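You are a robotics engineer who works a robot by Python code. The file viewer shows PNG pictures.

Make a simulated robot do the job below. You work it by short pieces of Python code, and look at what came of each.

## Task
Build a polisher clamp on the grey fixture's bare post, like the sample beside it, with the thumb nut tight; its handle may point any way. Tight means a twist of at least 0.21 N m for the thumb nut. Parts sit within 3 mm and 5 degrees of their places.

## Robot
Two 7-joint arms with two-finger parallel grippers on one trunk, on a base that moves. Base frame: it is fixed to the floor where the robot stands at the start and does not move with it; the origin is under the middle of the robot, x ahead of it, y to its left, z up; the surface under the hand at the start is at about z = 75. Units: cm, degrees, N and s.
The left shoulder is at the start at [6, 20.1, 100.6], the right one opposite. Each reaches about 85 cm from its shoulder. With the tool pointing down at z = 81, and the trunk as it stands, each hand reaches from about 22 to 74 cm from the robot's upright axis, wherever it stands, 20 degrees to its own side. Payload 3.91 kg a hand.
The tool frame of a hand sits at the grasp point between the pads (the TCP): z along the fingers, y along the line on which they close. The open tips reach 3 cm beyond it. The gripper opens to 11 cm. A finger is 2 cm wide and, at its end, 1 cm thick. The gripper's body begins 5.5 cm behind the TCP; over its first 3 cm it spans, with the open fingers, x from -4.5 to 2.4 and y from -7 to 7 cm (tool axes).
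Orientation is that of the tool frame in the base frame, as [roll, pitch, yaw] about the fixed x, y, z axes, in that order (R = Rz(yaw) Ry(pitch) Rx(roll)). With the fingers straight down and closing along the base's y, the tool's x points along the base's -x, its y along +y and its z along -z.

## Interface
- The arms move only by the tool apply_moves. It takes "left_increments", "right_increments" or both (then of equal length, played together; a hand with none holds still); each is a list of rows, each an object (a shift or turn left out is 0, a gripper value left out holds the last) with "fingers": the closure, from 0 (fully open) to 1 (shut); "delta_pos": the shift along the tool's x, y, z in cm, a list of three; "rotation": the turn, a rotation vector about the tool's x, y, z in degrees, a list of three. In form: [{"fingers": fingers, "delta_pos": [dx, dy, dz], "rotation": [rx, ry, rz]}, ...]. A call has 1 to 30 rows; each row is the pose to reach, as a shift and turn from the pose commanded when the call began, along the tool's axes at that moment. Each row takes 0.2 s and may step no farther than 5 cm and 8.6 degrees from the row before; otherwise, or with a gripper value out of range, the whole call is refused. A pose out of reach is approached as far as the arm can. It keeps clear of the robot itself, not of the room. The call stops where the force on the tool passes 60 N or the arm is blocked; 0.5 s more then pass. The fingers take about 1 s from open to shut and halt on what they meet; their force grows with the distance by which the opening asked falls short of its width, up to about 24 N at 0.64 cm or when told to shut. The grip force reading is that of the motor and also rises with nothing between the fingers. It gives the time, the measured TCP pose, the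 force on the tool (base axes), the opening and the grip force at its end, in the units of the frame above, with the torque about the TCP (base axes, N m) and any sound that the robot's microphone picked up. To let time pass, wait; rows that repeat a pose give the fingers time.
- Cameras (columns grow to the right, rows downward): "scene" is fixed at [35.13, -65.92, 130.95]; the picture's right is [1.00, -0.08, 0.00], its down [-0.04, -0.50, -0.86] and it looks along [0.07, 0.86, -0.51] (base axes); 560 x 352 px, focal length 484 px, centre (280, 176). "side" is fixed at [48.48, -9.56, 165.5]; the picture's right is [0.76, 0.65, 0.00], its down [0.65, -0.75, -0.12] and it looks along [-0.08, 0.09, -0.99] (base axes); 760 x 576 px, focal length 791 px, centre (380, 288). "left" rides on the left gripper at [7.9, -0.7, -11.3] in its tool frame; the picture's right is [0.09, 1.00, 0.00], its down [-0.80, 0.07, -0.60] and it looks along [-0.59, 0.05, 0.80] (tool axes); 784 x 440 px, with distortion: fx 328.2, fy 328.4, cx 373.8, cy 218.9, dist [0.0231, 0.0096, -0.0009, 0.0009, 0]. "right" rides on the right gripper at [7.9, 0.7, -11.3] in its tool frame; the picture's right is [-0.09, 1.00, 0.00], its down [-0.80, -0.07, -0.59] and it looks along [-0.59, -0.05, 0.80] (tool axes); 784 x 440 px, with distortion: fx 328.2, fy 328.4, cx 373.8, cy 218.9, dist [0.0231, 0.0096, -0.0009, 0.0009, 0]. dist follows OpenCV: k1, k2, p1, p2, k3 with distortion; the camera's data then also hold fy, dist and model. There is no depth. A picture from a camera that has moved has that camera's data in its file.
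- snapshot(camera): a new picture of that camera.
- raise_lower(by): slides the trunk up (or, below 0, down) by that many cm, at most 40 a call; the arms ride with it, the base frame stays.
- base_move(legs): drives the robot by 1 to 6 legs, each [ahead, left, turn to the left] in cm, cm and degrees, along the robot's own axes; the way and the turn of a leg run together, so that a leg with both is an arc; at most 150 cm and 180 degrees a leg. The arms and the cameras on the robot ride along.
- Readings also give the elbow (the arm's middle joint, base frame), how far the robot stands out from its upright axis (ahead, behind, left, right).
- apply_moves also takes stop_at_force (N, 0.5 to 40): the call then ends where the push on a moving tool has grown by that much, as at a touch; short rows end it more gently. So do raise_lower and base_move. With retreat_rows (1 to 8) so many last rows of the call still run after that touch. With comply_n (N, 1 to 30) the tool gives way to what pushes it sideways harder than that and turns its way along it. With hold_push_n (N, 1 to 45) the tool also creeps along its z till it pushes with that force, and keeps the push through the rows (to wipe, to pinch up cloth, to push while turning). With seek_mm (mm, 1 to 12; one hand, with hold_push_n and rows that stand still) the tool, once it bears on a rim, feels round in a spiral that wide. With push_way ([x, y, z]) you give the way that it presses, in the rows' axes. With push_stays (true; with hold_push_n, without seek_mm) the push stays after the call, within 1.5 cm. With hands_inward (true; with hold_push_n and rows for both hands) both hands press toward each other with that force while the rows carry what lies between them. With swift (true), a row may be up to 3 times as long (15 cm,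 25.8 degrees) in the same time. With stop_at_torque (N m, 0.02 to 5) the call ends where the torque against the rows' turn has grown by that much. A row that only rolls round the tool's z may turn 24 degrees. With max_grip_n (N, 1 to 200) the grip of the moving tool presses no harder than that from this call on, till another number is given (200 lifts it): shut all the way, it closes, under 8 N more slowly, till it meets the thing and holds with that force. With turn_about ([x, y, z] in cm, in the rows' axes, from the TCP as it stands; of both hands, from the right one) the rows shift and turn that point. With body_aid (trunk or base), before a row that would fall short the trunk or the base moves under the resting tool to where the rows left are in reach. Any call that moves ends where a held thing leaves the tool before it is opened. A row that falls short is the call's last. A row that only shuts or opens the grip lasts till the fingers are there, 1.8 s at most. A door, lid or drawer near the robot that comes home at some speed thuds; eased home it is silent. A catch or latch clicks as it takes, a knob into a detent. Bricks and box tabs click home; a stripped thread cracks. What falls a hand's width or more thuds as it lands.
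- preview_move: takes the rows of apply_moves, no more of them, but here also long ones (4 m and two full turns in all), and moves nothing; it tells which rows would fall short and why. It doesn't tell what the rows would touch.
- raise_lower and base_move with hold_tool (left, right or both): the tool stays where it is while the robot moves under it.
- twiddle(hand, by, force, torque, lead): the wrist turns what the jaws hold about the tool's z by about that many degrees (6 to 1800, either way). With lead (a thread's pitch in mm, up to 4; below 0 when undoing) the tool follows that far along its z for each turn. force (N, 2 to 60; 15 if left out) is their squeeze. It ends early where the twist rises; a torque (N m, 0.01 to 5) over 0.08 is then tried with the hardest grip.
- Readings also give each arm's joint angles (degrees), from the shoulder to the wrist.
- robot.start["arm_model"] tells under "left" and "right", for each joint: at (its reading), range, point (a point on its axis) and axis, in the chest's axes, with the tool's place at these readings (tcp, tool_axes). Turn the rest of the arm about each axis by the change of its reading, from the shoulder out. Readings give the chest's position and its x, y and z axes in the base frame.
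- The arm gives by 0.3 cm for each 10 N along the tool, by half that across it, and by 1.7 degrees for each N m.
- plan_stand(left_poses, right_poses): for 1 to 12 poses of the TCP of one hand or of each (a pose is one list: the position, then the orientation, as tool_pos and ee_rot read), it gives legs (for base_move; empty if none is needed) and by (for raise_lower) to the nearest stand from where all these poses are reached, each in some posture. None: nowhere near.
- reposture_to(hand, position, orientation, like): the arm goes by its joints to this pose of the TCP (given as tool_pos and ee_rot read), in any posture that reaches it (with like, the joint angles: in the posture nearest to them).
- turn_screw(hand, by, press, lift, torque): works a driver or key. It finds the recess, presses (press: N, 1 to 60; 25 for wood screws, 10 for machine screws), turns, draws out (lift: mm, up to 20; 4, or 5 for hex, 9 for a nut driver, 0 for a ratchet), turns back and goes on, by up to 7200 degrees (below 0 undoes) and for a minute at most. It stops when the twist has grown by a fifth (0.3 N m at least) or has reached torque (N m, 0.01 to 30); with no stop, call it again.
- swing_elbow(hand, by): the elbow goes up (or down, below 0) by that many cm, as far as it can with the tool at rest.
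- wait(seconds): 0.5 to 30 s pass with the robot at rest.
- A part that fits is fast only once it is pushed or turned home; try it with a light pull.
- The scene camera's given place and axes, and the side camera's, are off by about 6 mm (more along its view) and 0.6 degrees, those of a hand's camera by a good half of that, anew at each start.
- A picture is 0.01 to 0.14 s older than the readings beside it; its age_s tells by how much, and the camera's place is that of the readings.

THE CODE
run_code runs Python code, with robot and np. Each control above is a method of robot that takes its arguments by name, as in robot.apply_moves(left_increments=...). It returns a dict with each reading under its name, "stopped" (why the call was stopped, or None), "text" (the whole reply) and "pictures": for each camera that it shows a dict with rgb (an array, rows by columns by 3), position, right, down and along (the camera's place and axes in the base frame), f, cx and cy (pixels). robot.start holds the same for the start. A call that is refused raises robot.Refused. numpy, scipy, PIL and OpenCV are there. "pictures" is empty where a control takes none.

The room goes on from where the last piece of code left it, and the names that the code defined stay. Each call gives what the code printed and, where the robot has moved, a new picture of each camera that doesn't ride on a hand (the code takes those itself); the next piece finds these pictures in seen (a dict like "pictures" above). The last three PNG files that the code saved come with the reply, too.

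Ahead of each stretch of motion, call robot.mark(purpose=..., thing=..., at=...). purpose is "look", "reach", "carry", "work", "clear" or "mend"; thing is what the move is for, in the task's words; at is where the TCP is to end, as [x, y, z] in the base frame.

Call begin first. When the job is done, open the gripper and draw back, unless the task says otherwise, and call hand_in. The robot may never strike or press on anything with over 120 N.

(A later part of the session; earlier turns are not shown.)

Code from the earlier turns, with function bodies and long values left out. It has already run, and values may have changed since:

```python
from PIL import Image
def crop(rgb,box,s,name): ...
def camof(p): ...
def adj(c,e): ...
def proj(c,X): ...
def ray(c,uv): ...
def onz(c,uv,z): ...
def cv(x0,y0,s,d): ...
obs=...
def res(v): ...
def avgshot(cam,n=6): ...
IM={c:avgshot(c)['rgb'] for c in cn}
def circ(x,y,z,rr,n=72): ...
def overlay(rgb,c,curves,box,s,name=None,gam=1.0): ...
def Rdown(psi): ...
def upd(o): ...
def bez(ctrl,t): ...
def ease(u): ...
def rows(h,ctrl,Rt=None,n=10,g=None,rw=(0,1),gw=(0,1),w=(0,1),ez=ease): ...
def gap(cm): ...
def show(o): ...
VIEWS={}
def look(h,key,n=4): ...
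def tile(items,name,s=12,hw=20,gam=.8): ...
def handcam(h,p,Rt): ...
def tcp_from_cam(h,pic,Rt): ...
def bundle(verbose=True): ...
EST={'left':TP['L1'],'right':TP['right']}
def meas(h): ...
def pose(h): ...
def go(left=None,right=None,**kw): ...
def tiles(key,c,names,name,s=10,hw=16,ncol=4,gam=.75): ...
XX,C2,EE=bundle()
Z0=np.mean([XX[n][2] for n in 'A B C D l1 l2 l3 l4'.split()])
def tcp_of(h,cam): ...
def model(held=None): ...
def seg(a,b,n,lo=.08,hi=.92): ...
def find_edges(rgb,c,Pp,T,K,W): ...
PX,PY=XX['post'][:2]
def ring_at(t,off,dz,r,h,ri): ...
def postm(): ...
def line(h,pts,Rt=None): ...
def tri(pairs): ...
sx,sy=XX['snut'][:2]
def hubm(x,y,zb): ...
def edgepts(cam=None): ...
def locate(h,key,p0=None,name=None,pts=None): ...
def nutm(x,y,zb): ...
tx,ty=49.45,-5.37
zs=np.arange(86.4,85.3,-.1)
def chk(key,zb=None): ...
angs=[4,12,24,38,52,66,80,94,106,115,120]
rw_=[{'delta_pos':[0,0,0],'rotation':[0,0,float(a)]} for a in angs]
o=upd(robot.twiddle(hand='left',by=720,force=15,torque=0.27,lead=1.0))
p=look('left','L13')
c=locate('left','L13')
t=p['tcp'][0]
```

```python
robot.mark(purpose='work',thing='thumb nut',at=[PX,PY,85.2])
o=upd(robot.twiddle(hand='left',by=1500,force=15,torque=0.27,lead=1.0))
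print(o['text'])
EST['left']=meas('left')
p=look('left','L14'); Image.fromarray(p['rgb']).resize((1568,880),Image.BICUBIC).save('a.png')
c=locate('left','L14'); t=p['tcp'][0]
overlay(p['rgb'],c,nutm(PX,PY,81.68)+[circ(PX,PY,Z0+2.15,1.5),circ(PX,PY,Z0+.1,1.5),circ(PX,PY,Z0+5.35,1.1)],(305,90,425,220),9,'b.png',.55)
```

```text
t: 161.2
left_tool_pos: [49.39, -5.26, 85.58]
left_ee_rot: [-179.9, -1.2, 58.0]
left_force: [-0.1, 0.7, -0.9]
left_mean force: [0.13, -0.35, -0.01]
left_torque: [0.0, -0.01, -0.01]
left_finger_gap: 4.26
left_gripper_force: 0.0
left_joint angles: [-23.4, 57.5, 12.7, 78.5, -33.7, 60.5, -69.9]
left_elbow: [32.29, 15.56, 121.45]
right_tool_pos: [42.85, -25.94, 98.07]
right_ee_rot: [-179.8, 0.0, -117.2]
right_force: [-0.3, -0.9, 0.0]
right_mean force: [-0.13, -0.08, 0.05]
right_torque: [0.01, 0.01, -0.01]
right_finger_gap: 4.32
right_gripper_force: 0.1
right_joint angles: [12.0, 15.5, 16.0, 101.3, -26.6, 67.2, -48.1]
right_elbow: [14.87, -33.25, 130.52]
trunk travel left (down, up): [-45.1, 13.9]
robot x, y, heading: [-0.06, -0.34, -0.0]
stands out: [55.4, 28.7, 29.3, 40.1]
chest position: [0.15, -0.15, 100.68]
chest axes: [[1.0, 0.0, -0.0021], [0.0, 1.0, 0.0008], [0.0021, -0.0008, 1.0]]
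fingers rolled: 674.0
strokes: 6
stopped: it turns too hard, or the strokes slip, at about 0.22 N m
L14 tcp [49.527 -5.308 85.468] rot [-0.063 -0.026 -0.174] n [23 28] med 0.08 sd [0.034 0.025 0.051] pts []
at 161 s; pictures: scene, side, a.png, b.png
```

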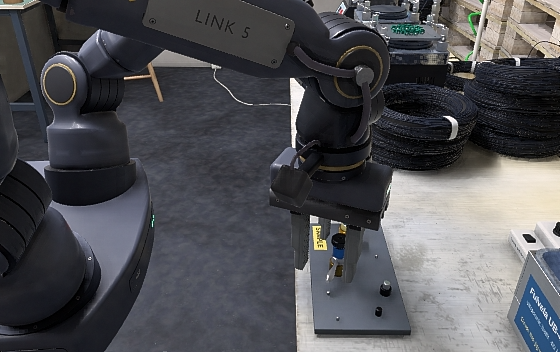

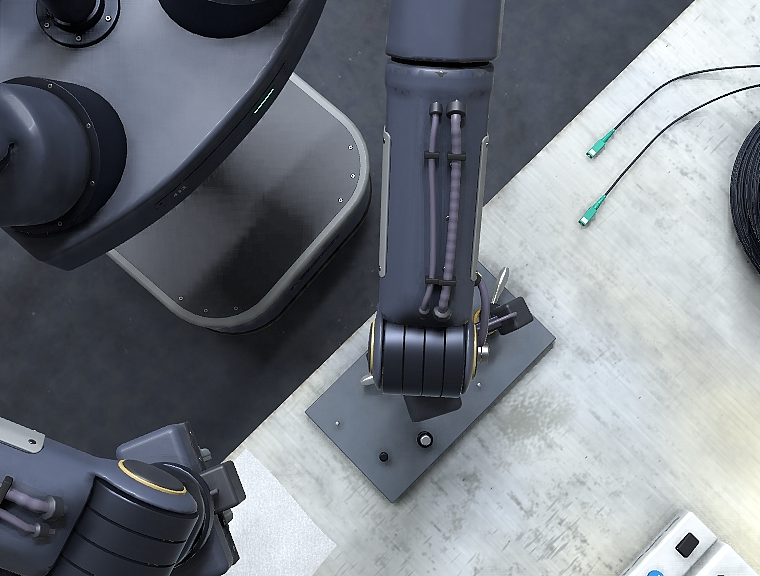

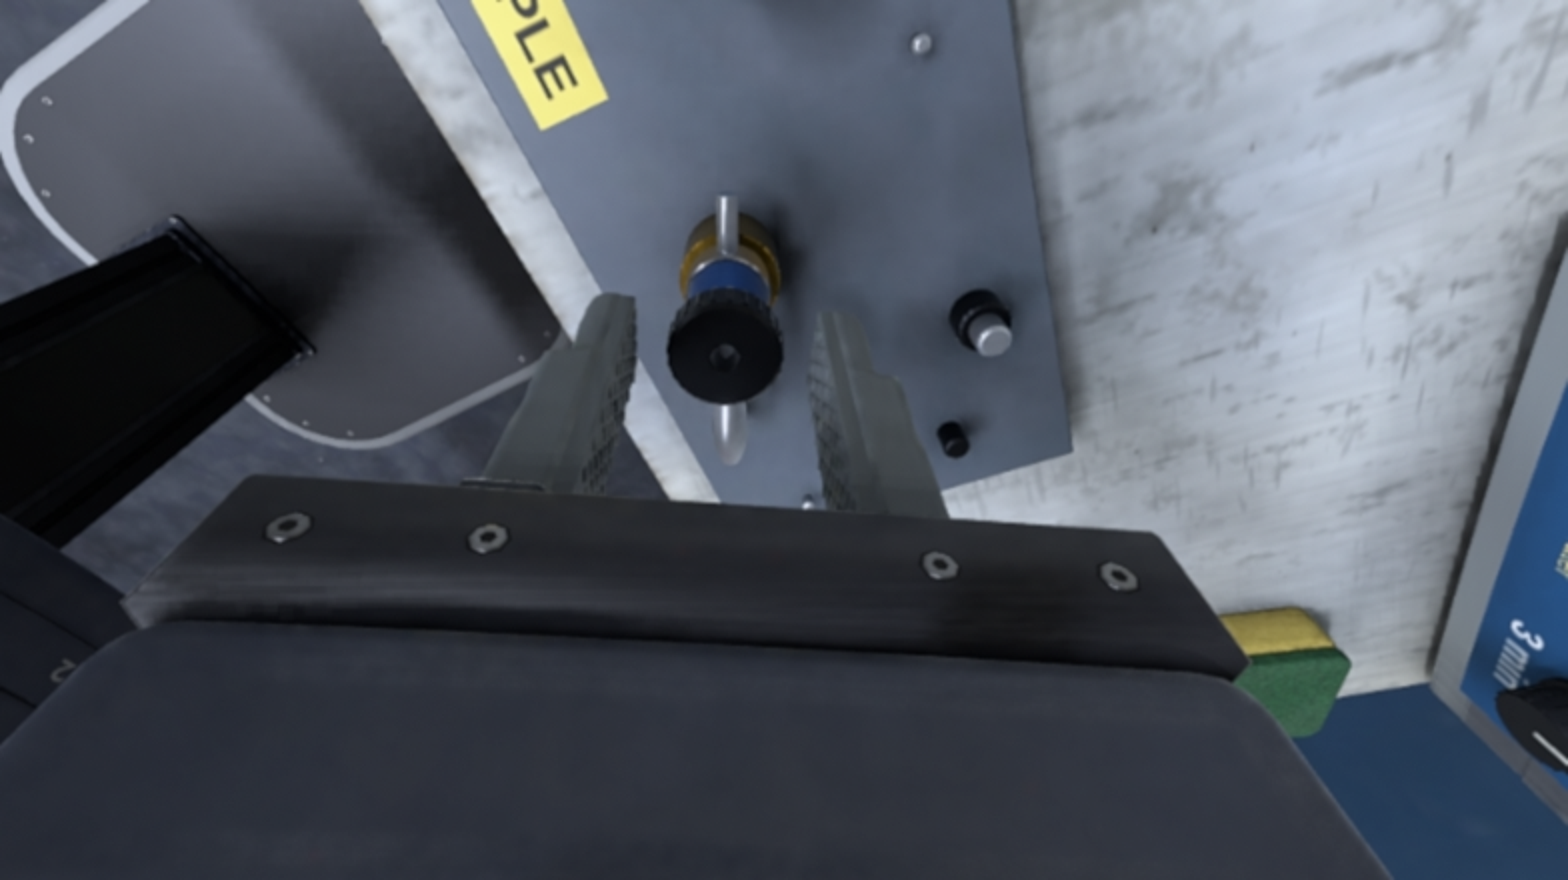

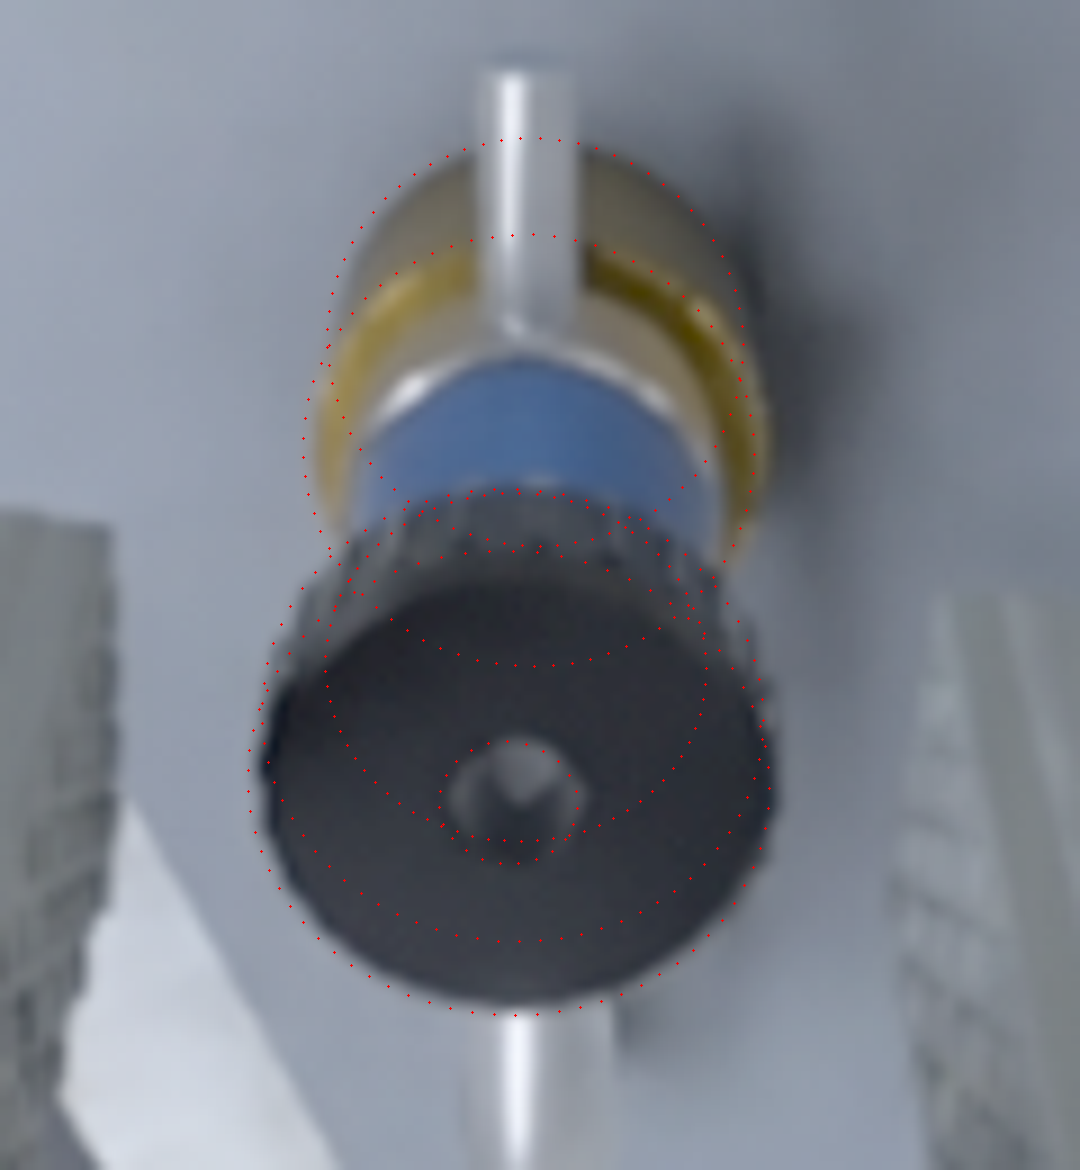

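```python
Rn=VIEWS['L14']['tcp'][1]
EST['left']=(np.array([49.5,-5.3,85.5]),Rn)
robot.mark(purpose='work',thing='thumb nut',at=[PX,PY,84.7])
rw_=rows('left',[[PX,PY,84.7]],Rdown(-122),n=4)+[]
rw_.append(dict(rw_[-1],fingers=1.0))
o=go(left=rw_,max_grip_n=200)
p=look('left','L15'); c=locate('left','L15')
overlay(p['rgb'],c,nutm(PX,PY,81.7),(305,110,425,230),9,'a.png',.5)
```

```text
t 163.3 stopped: None
  left [49.46, -5.42, 84.7] [179.7, 0.1, 57.9] F [-0.2, 0.3, 0.3] T [0.05, -0.08, -0.04] gap 2.64 24.2
  right [42.85, -25.94, 98.07] [-179.8, 0.0, -117.2] F [1.3, 0.7, 0.1] T [0.0, 0.01, 0.0] gap 4.32 0.1
  est [49.487 -5.344 84.7  ] [ 43. -26.  98.]
L15 tcp [49.53  -5.399 84.646] rot [-0.096 -0.037 -0.174] n [21 24] med 0.08 sd [0.036 0.028 0.058] pts []
at 163 s; pictures: scene, side, a.png
```

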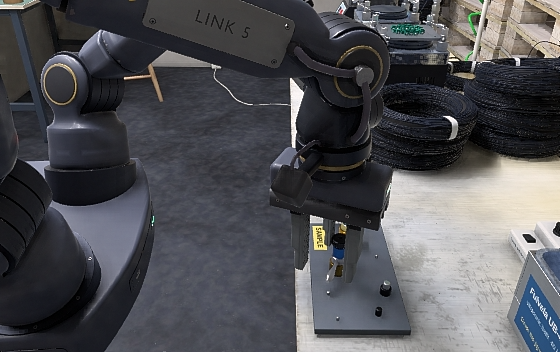

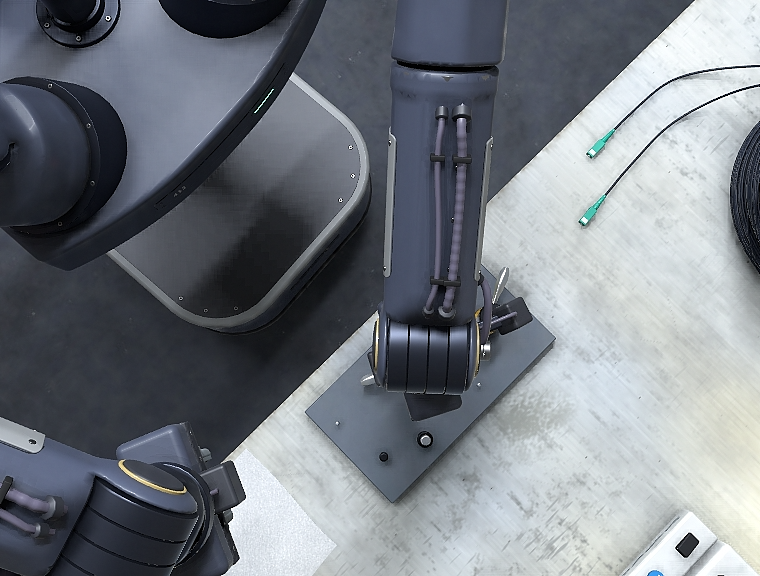

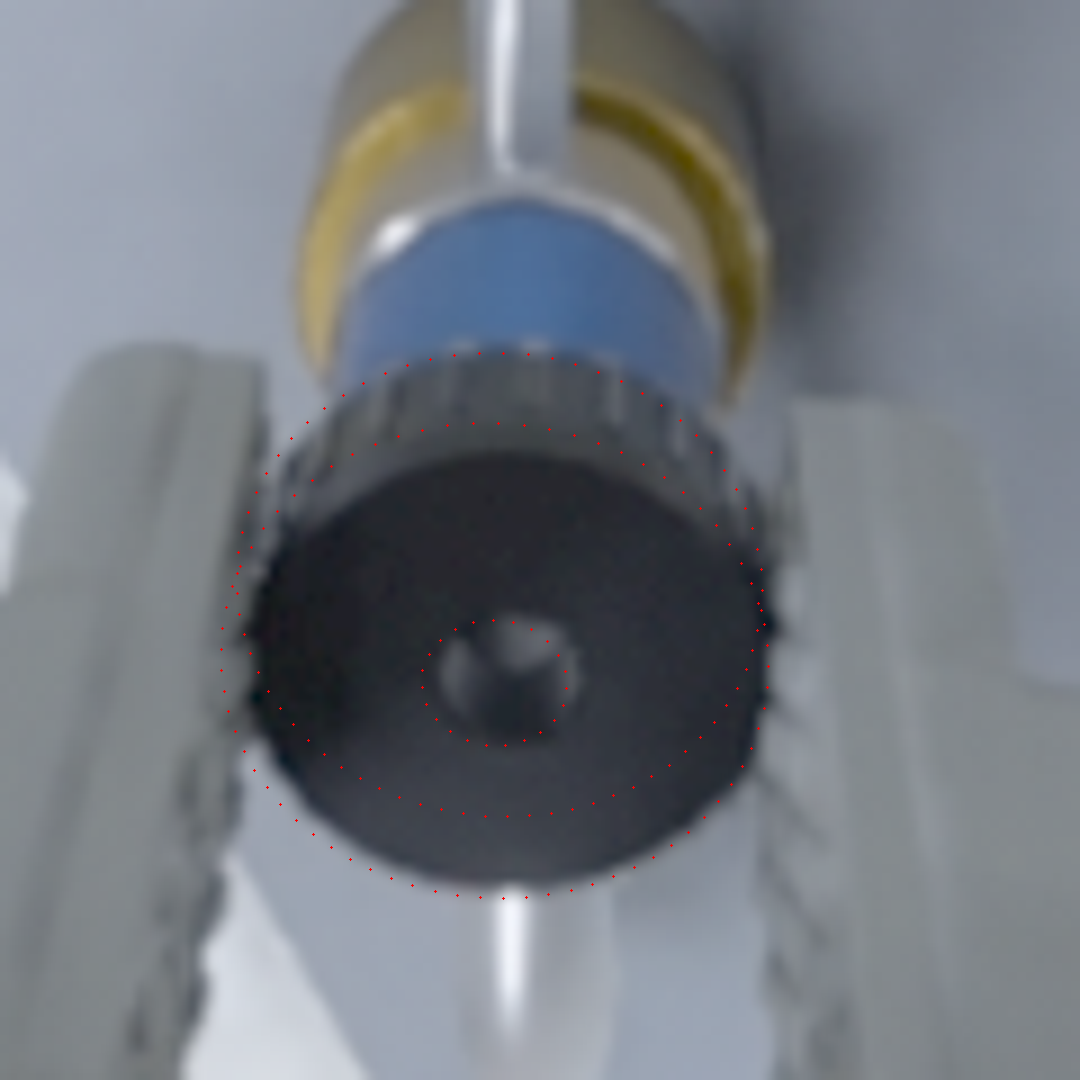

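```python
rw_=[{'delta_pos':[0,0,0],'rotation':[0,0,float(a)]} for a in np.arange(1.5,24.1,1.5)]
o=go(left=rw_,stop_at_torque=0.29)
print(o['text'])
p=look('left','L16')
ims=[overlay(VIEWS[k]['rgb'],c,[],(320,110,410,230),8,None,.5) for k in('L15','L16')]
Image.fromarray(np.hstack([np.array(i) for i in ims])).save('a.png')
```

```text
t 167.8 stopped: stopped in row 15 (left hand): the torque grew by the amount asked; the commanded pose is now the measured one
  left [49.47, -5.4, 84.7] [179.8, 0.0, 38.7] F [0.6, -1.4, -0.3] T [0.0, -0.02, -0.13] gap 2.64 24.0
  right [42.84, -25.95, 98.07] [-179.8, 0.0, -117.2] F [0.2, 0.2, -1.0] T [0.02, -0.01, -0.02] gap 4.32 0.1
  est [49.47 -5.4  84.7 ] [ 43. -26.  98.]
t: 167.8
left_tool_pos: [49.47, -5.4, 84.7]
left_ee_rot: [179.8, 0.0, 38.7]
left_force: [0.6, -1.4, -0.3]
left_torque: [0.0, -0.02, -0.13]
left_finger_gap: 2.64
left_gripper_force: 24.0
left_joint angles: [-20.2, 58.8, 17.0, 78.7, -37.0, 60.5, -87.5]
left_elbow: [33.2, 17.0, 120.65]
right_tool_pos: [42.84, -25.95, 98.07]
right_ee_rot: [-179.8, 0.0, -117.2]
right_force: [0.2, 0.2, -1.0]
right_torque: [0.02, -0.01, -0.02]
right_finger_gap: 4.32
right_gripper_force: 0.1
right_joint angles: [12.0, 15.4, 16.0, 101.4, -26.6, 67.2, -48.1]
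right_elbow: [14.84, -33.12, 130.75]
left joints allow a turn about the tool's z of: [100.0, -320.0]
trunk travel left (down, up): [-45.1, 13.9]
robot x, y, heading: [-0.06, -0.34, -0.0]
stands out: [57.6, 28.7, 29.1, 40.1]
chest position: [0.16, -0.16, 100.69]
chest axes: [[1.0, 0.0, -0.0022], [0.0, 1.0, 0.0009], [0.0022, -0.0009, 1.0]]
stopped in row 15 (left hand): the torque grew by the amount asked; the commanded pose is now the measured one
at 168 s; pictures: scene, side, a.png
```

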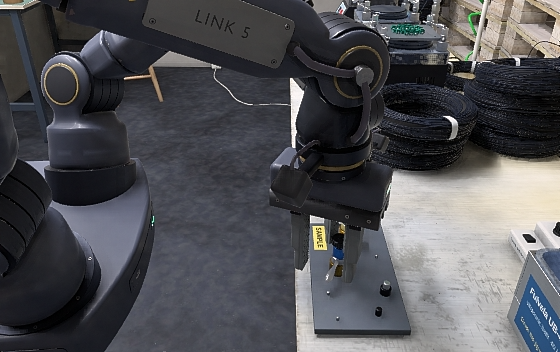

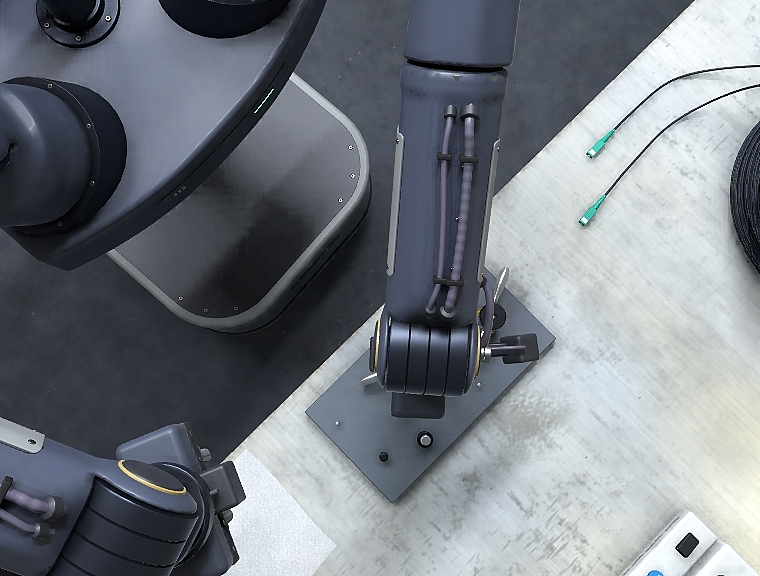

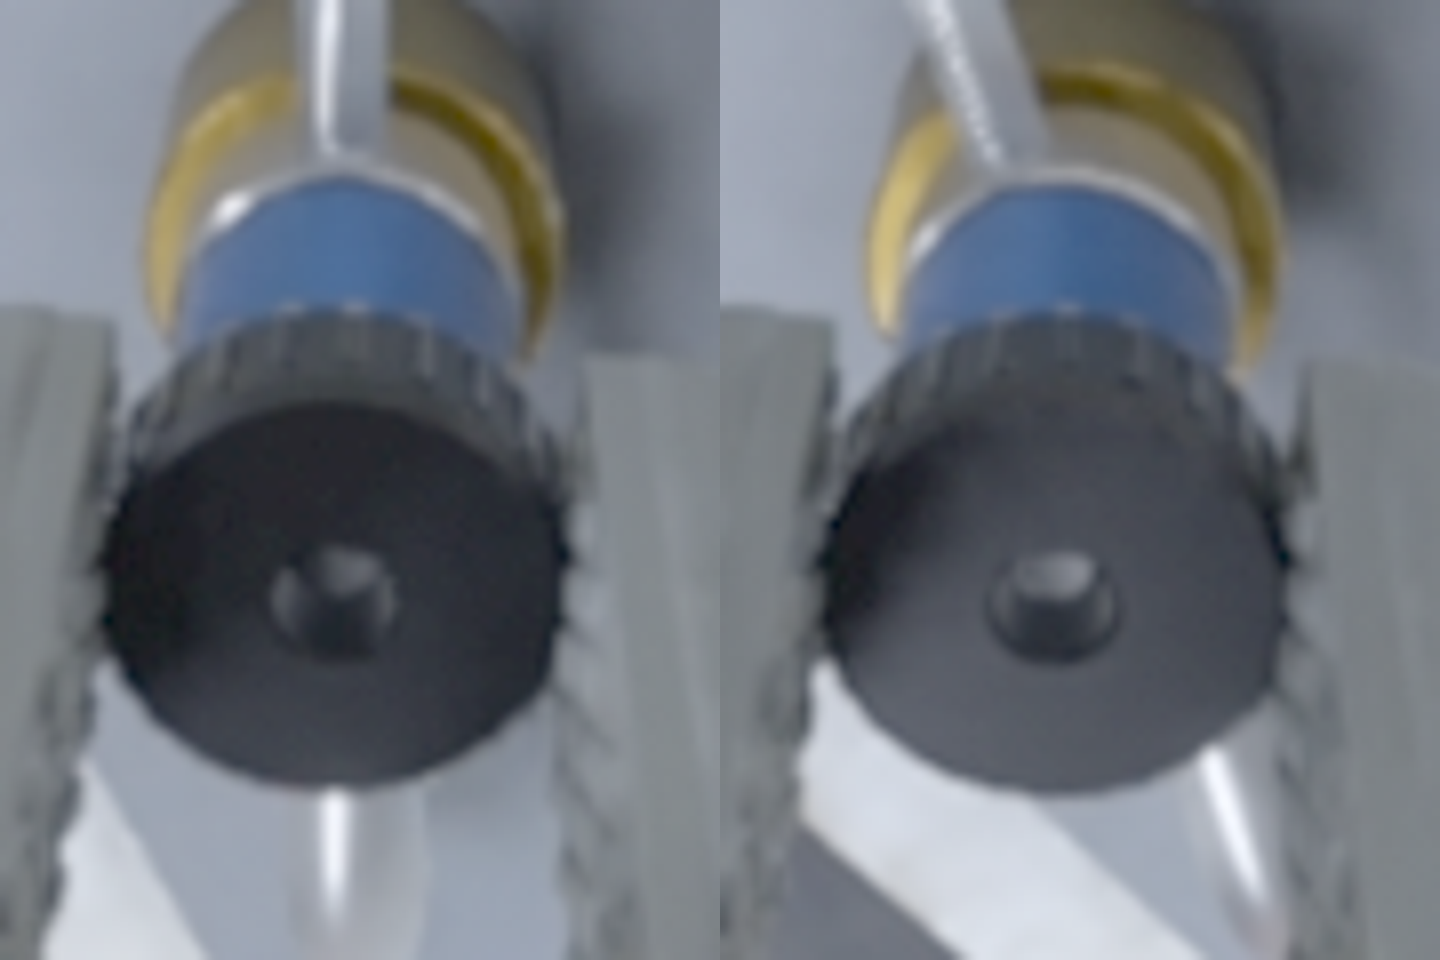

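```python
rw_=[{'delta_pos':[0,0,0],'rotation':[0,0,float(a)]} for a in (1,2,3,4)]
o=go(left=rw_)
Ts=[o['left_torque'][2]]
for i in range(3):
    o=upd(robot.wait(seconds=0.5)); Ts.append(o['left_torque'][2])
print(Ts,np.mean(Ts),o['left_ee_rot'])
p=look('left','L17')
ims=[overlay(VIEWS[k]['rgb'],c,[],(320,110,410,230),8,None,.5) for k in('L16','L17')]
Image.fromarray(np.hstack([np.array(i) for i in ims])).save('a.png')
```

```text
t 168.8 stopped: None
  left [49.49, -5.39, 84.7] [-180.0, 0.1, 35.9] F [-1.1, 0.7, -0.4] T [-0.02, -0.02, 0.3] gap 2.64 23.8
  right [42.85, -25.92, 98.07] [-179.8, 0.0, -117.2] F [-0.1, -0.3, 0.5] T [-0.02, 0.0, -0.01] gap 4.32 0.1
  est [49.47 -5.4  84.7 ] [ 43. -26.  98.]
[0.3, 0.16, 0.06, 0.09] 0.1525 [-179.9, 0.1, 35.4]
at 170 s; pictures: scene, side, a.png
```

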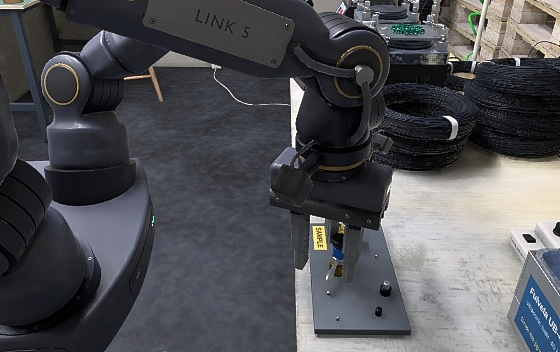

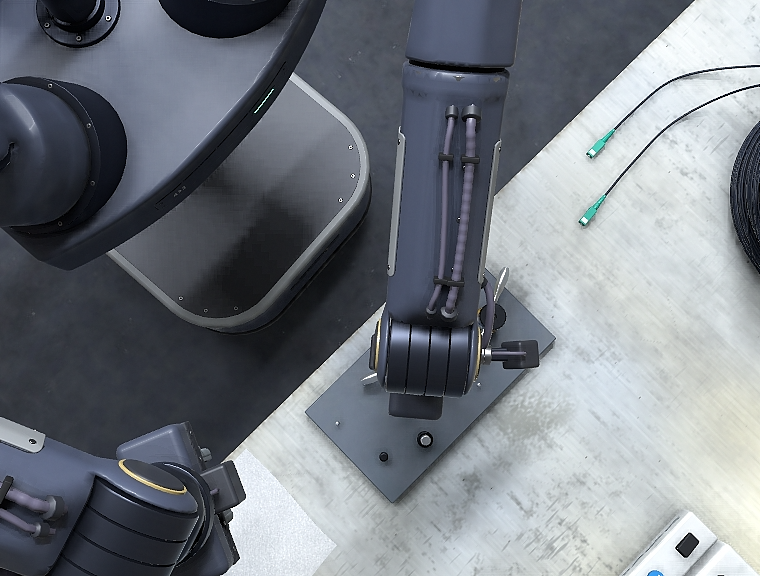

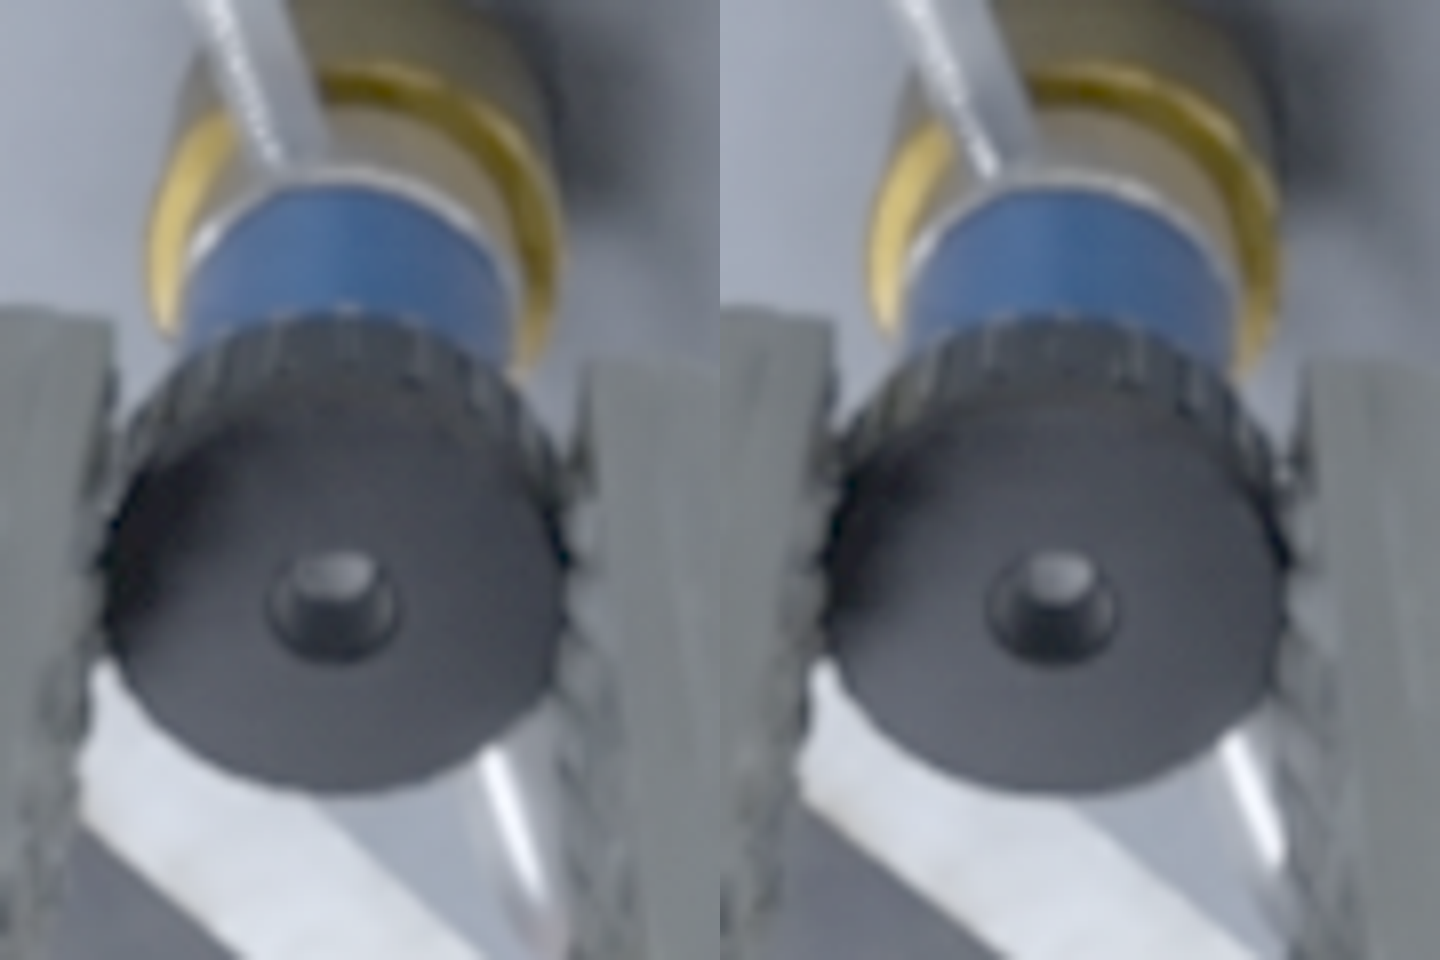

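```python
EST['left']=meas('left')
robot.mark(purpose='clear',thing='thumb nut',at=[44,12,99])
o=go(left=[{'fingers':gap(5.0)}])
p0=pose('left')[0]
o=go(left=rows('left',[[p0[0],p0[1],94],[47,2,98],[44,12,99]],n=11,g=0.0,gw=(.35,.95)))
print(o['text'][-300:])
A=avgshot('scene'); B=avgshot('side')
def stack(x,y): return [circ(x,y,Z0+.1,1.5,40),circ(x,y,Z0+2.15,1.5,40),circ(x,y,Z0+3.4,1.2,40),circ(x,y,Z0+6.82,1.38,40)]
overlay(A['rgb'],C2['scene'],stack(PX,PY)+stack(sx,sy),(305,195,405,300),11,'a.png',.7)
overlay(B['rgb'],C2['side'],stack(PX,PY)[3:]+stack(sx,sy)[3:]+[np.array([XX[n] for n in 'A B C D l1 l2 l3 l4'.split()])],(300,240,570,510),4,'b.png',.8)
```

```text
t 171.0 stopped: None
  left [49.57, -5.44, 84.74] [-179.9, 0.1, 34.9] F [0.2, 0.1, 0.1] T [-0.01, -0.02, -0.03] gap 5.07 0.1
  right [42.85, -25.95, 98.07] [-179.8, 0.0, -117.2] F [0.7, 0.5, 0.1] T [0.02, 0.0, 0.0] gap 4.32 0.1
  est [49.49 -5.39 84.7 ] [ 43. -26.  98.]
t 174.0 stopped: None
  left [44.19, 12.24, 98.98] [179.7, 0.1, 35.0] F [0.4, -0.1, 0.4] T [0.01, 0.0, 0.02] gap 11.02 0.1
  right [42.89, -25.75, 98.04] [-179.8, -0.1, -117.2] F [-0.4, -0.3, -0.6] T [-0.02, -0.02, 0.0] gap 4.32 0.1
  est [44. 12. 99.] [ 43. -26.  98.]
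eft joints allow a turn about the tool's z of: [70.0, -360.0]
trunk travel left (down, up): [-45.1, 13.9]
robot x, y, heading: [-0.06, -0.34, -0.0]
stands out: [52.7, 28.7, 37.2, 40.0]
chest position: [0.14, -0.09, 100.77]
chest axes: [[1.0, 0.0, -0.0017], [0.0, 1.0, 0.0003], [0.0017, -0.0003, 1.0]]
at 174 s; pictures: scene, side, a.png, b.png
```

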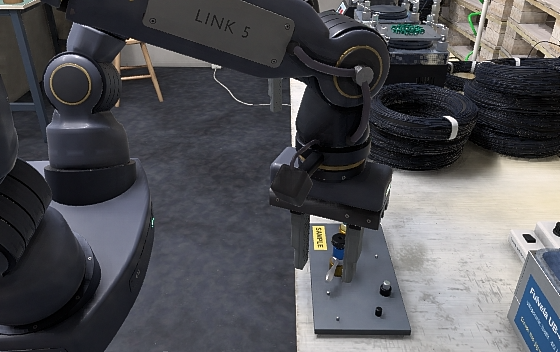

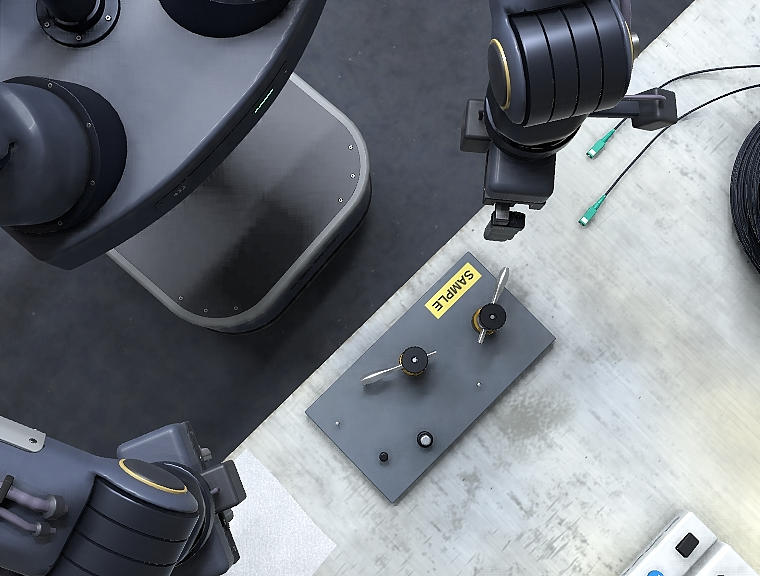

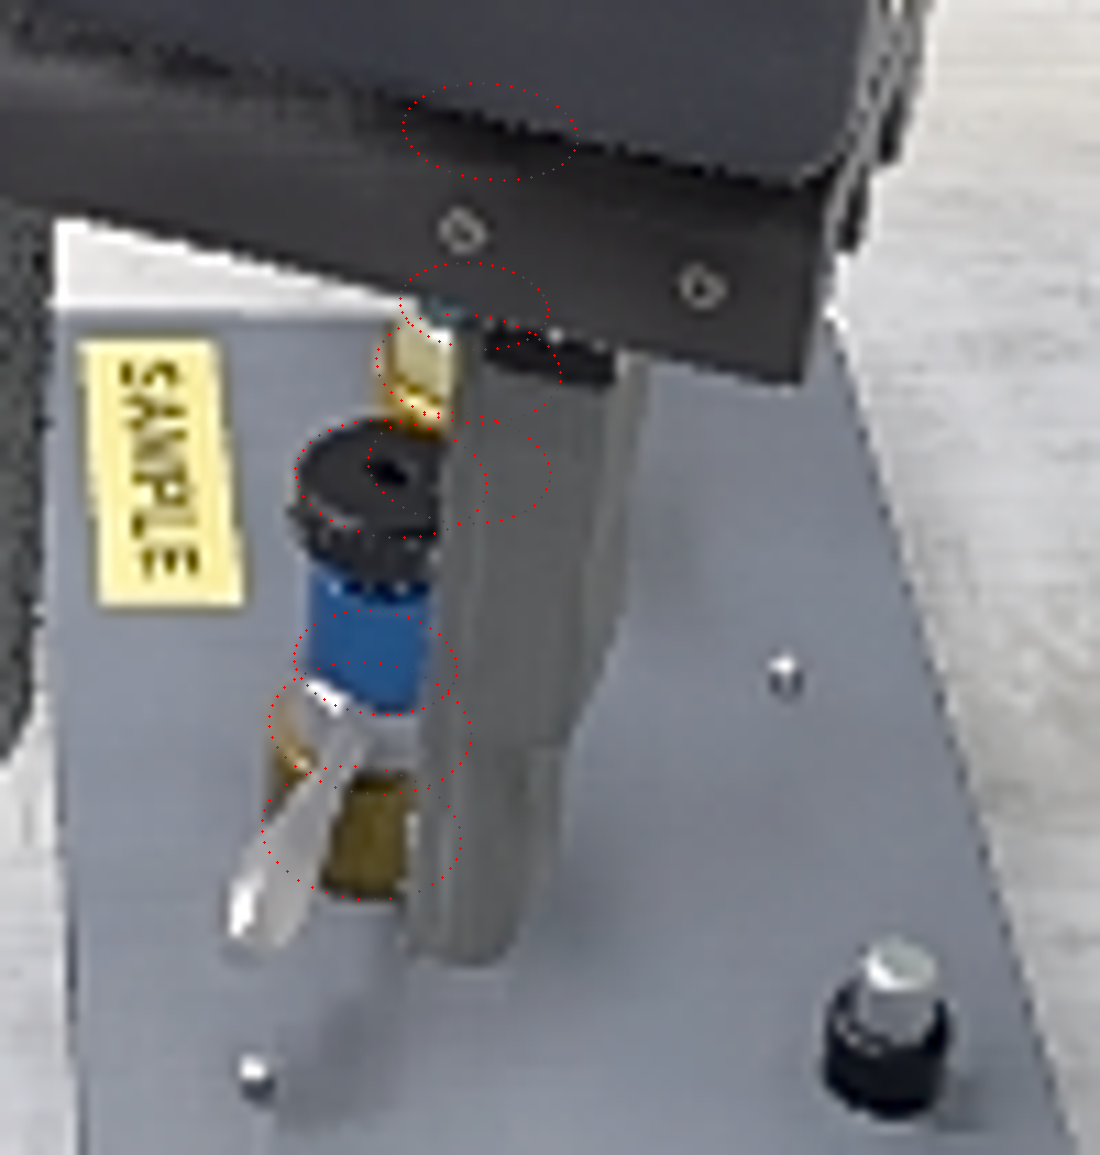

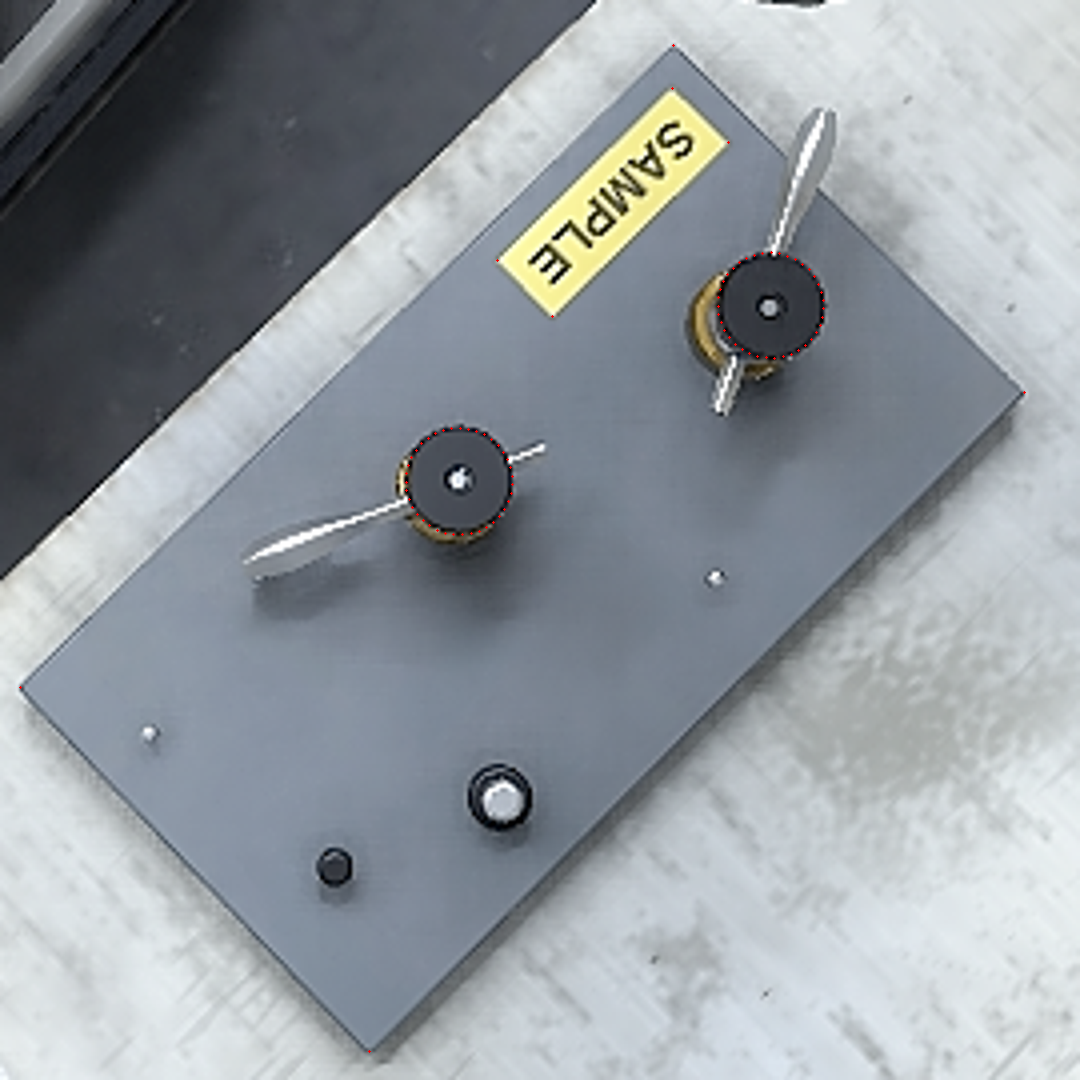

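```python
i1=overlay(IM['scene'],C2['scene'],stack(sx,sy),(325,195,375,250),12,None,.7)
i2=overlay(A['rgb'],C2['scene'],stack(PX,PY),(315,228,365,283),12,None,.7)
Image.fromarray(np.hstack([np.array(i1),np.array(i2)])).save('a.png')
EST['left']=meas('left'); EST['right']=meas('right')
pr=look('right','RF'); pl=look('left','LF')
Image.fromarray(np.vstack([pl['rgb'],pr['rgb']])).resize((1176,1320),Image.BICUBIC).save('b.png')
print('nut top',tri([(C2['side'],(300+459/4,240+480/4)),(C2['scene'],(305+391/11,195+472/11))]),'sample',tri([(C2['side'],obs['side']['snut']),(C2['scene'],obs['scene']['snut'])]))
print('handle tip',tri([(C2['side'],(300+249/4,240+572/4)),(C2['scene'],(305+255/11,195+940/11))]),'sample',tri([(C2['side'],(300+826/4,240+109/4)),(C2['scene'],(305+312/12,195+148/12))]))
```

```text
nut top [49.468 -5.326 83.185] sample [52.735  3.41  83.169]
handle tip [ 46.808 -10.73   79.293] sample [50.596  9.231 79.207]
at 174 s; pictures: a.png, b.png
```

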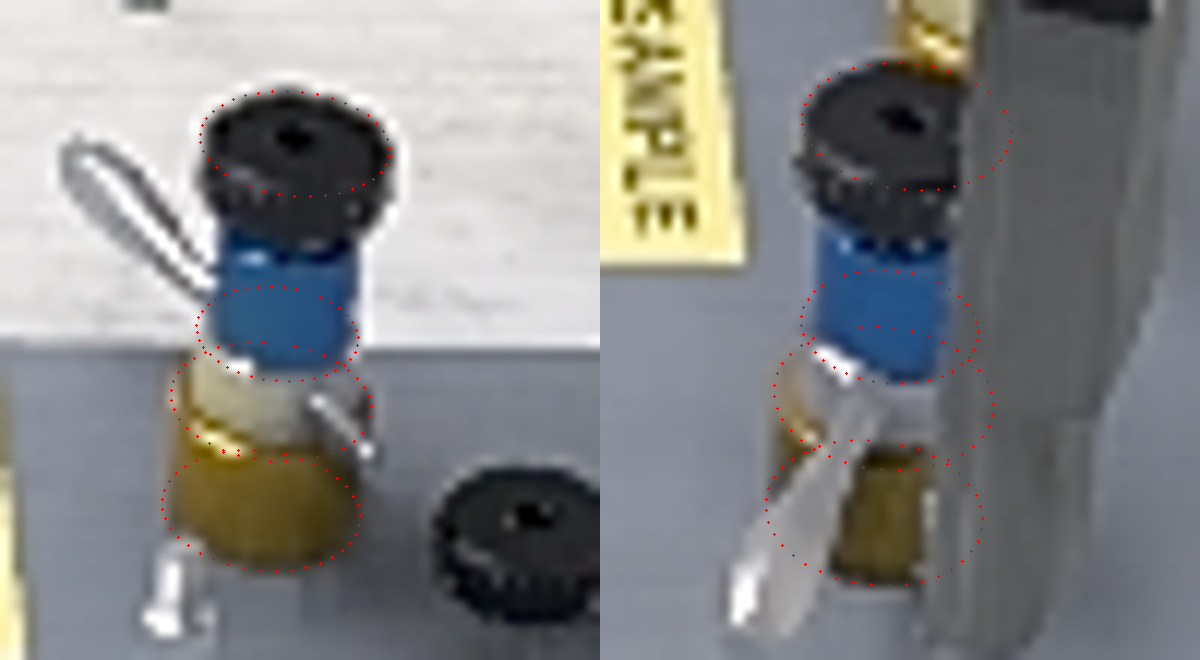

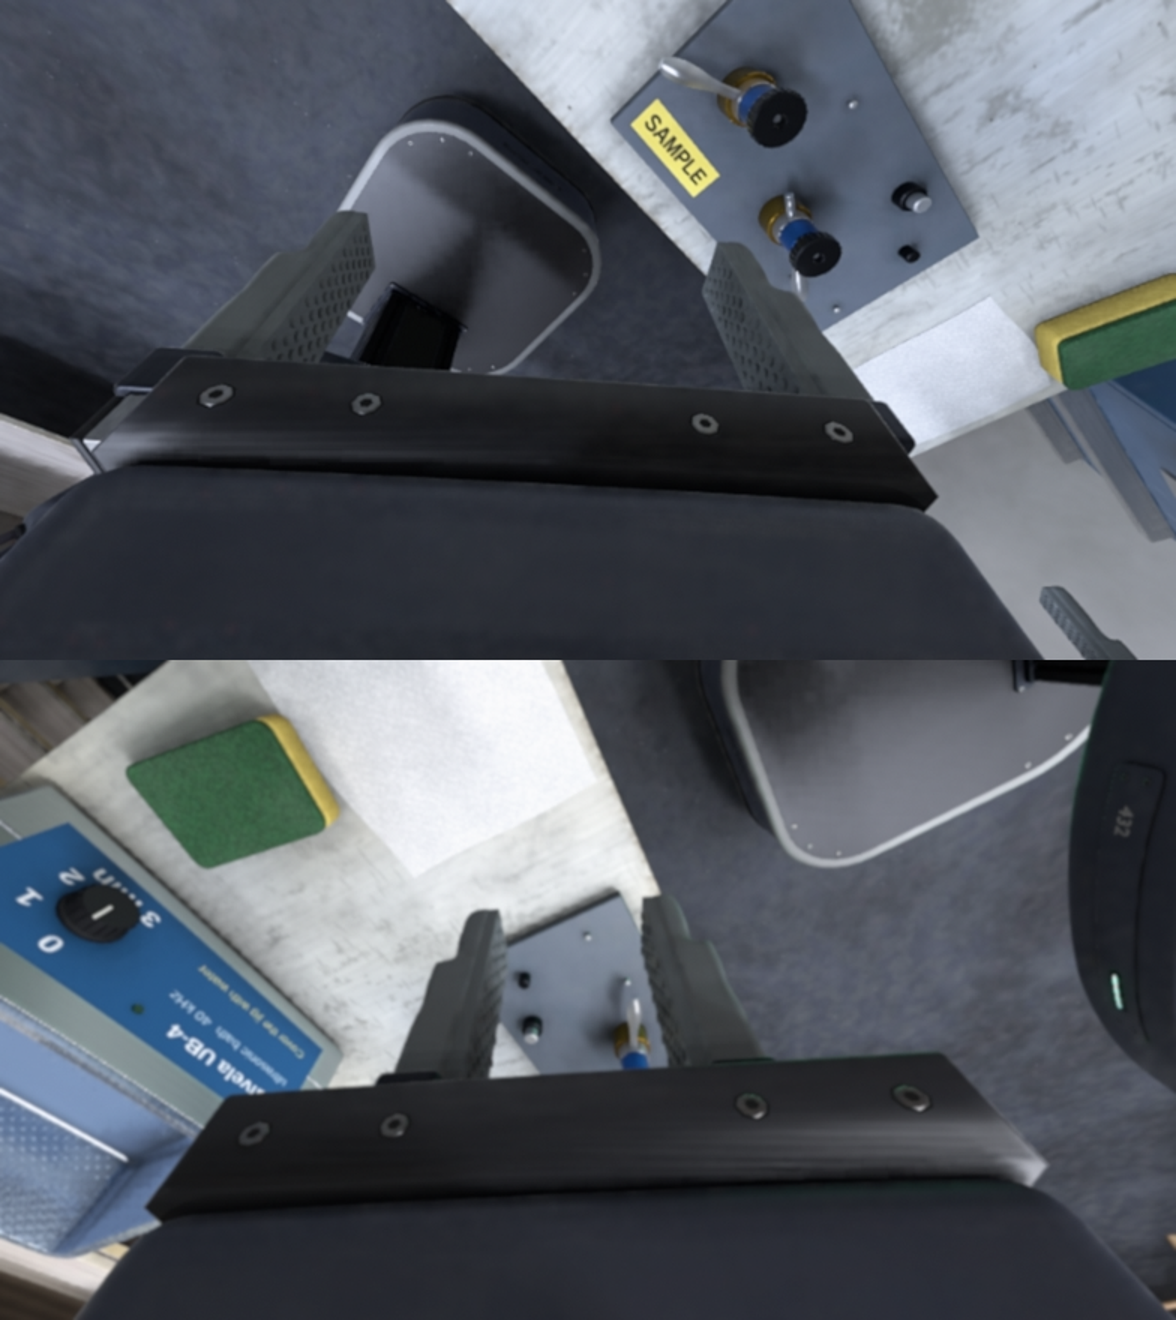

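Request:
hand_in()

```text
Handed in.
```

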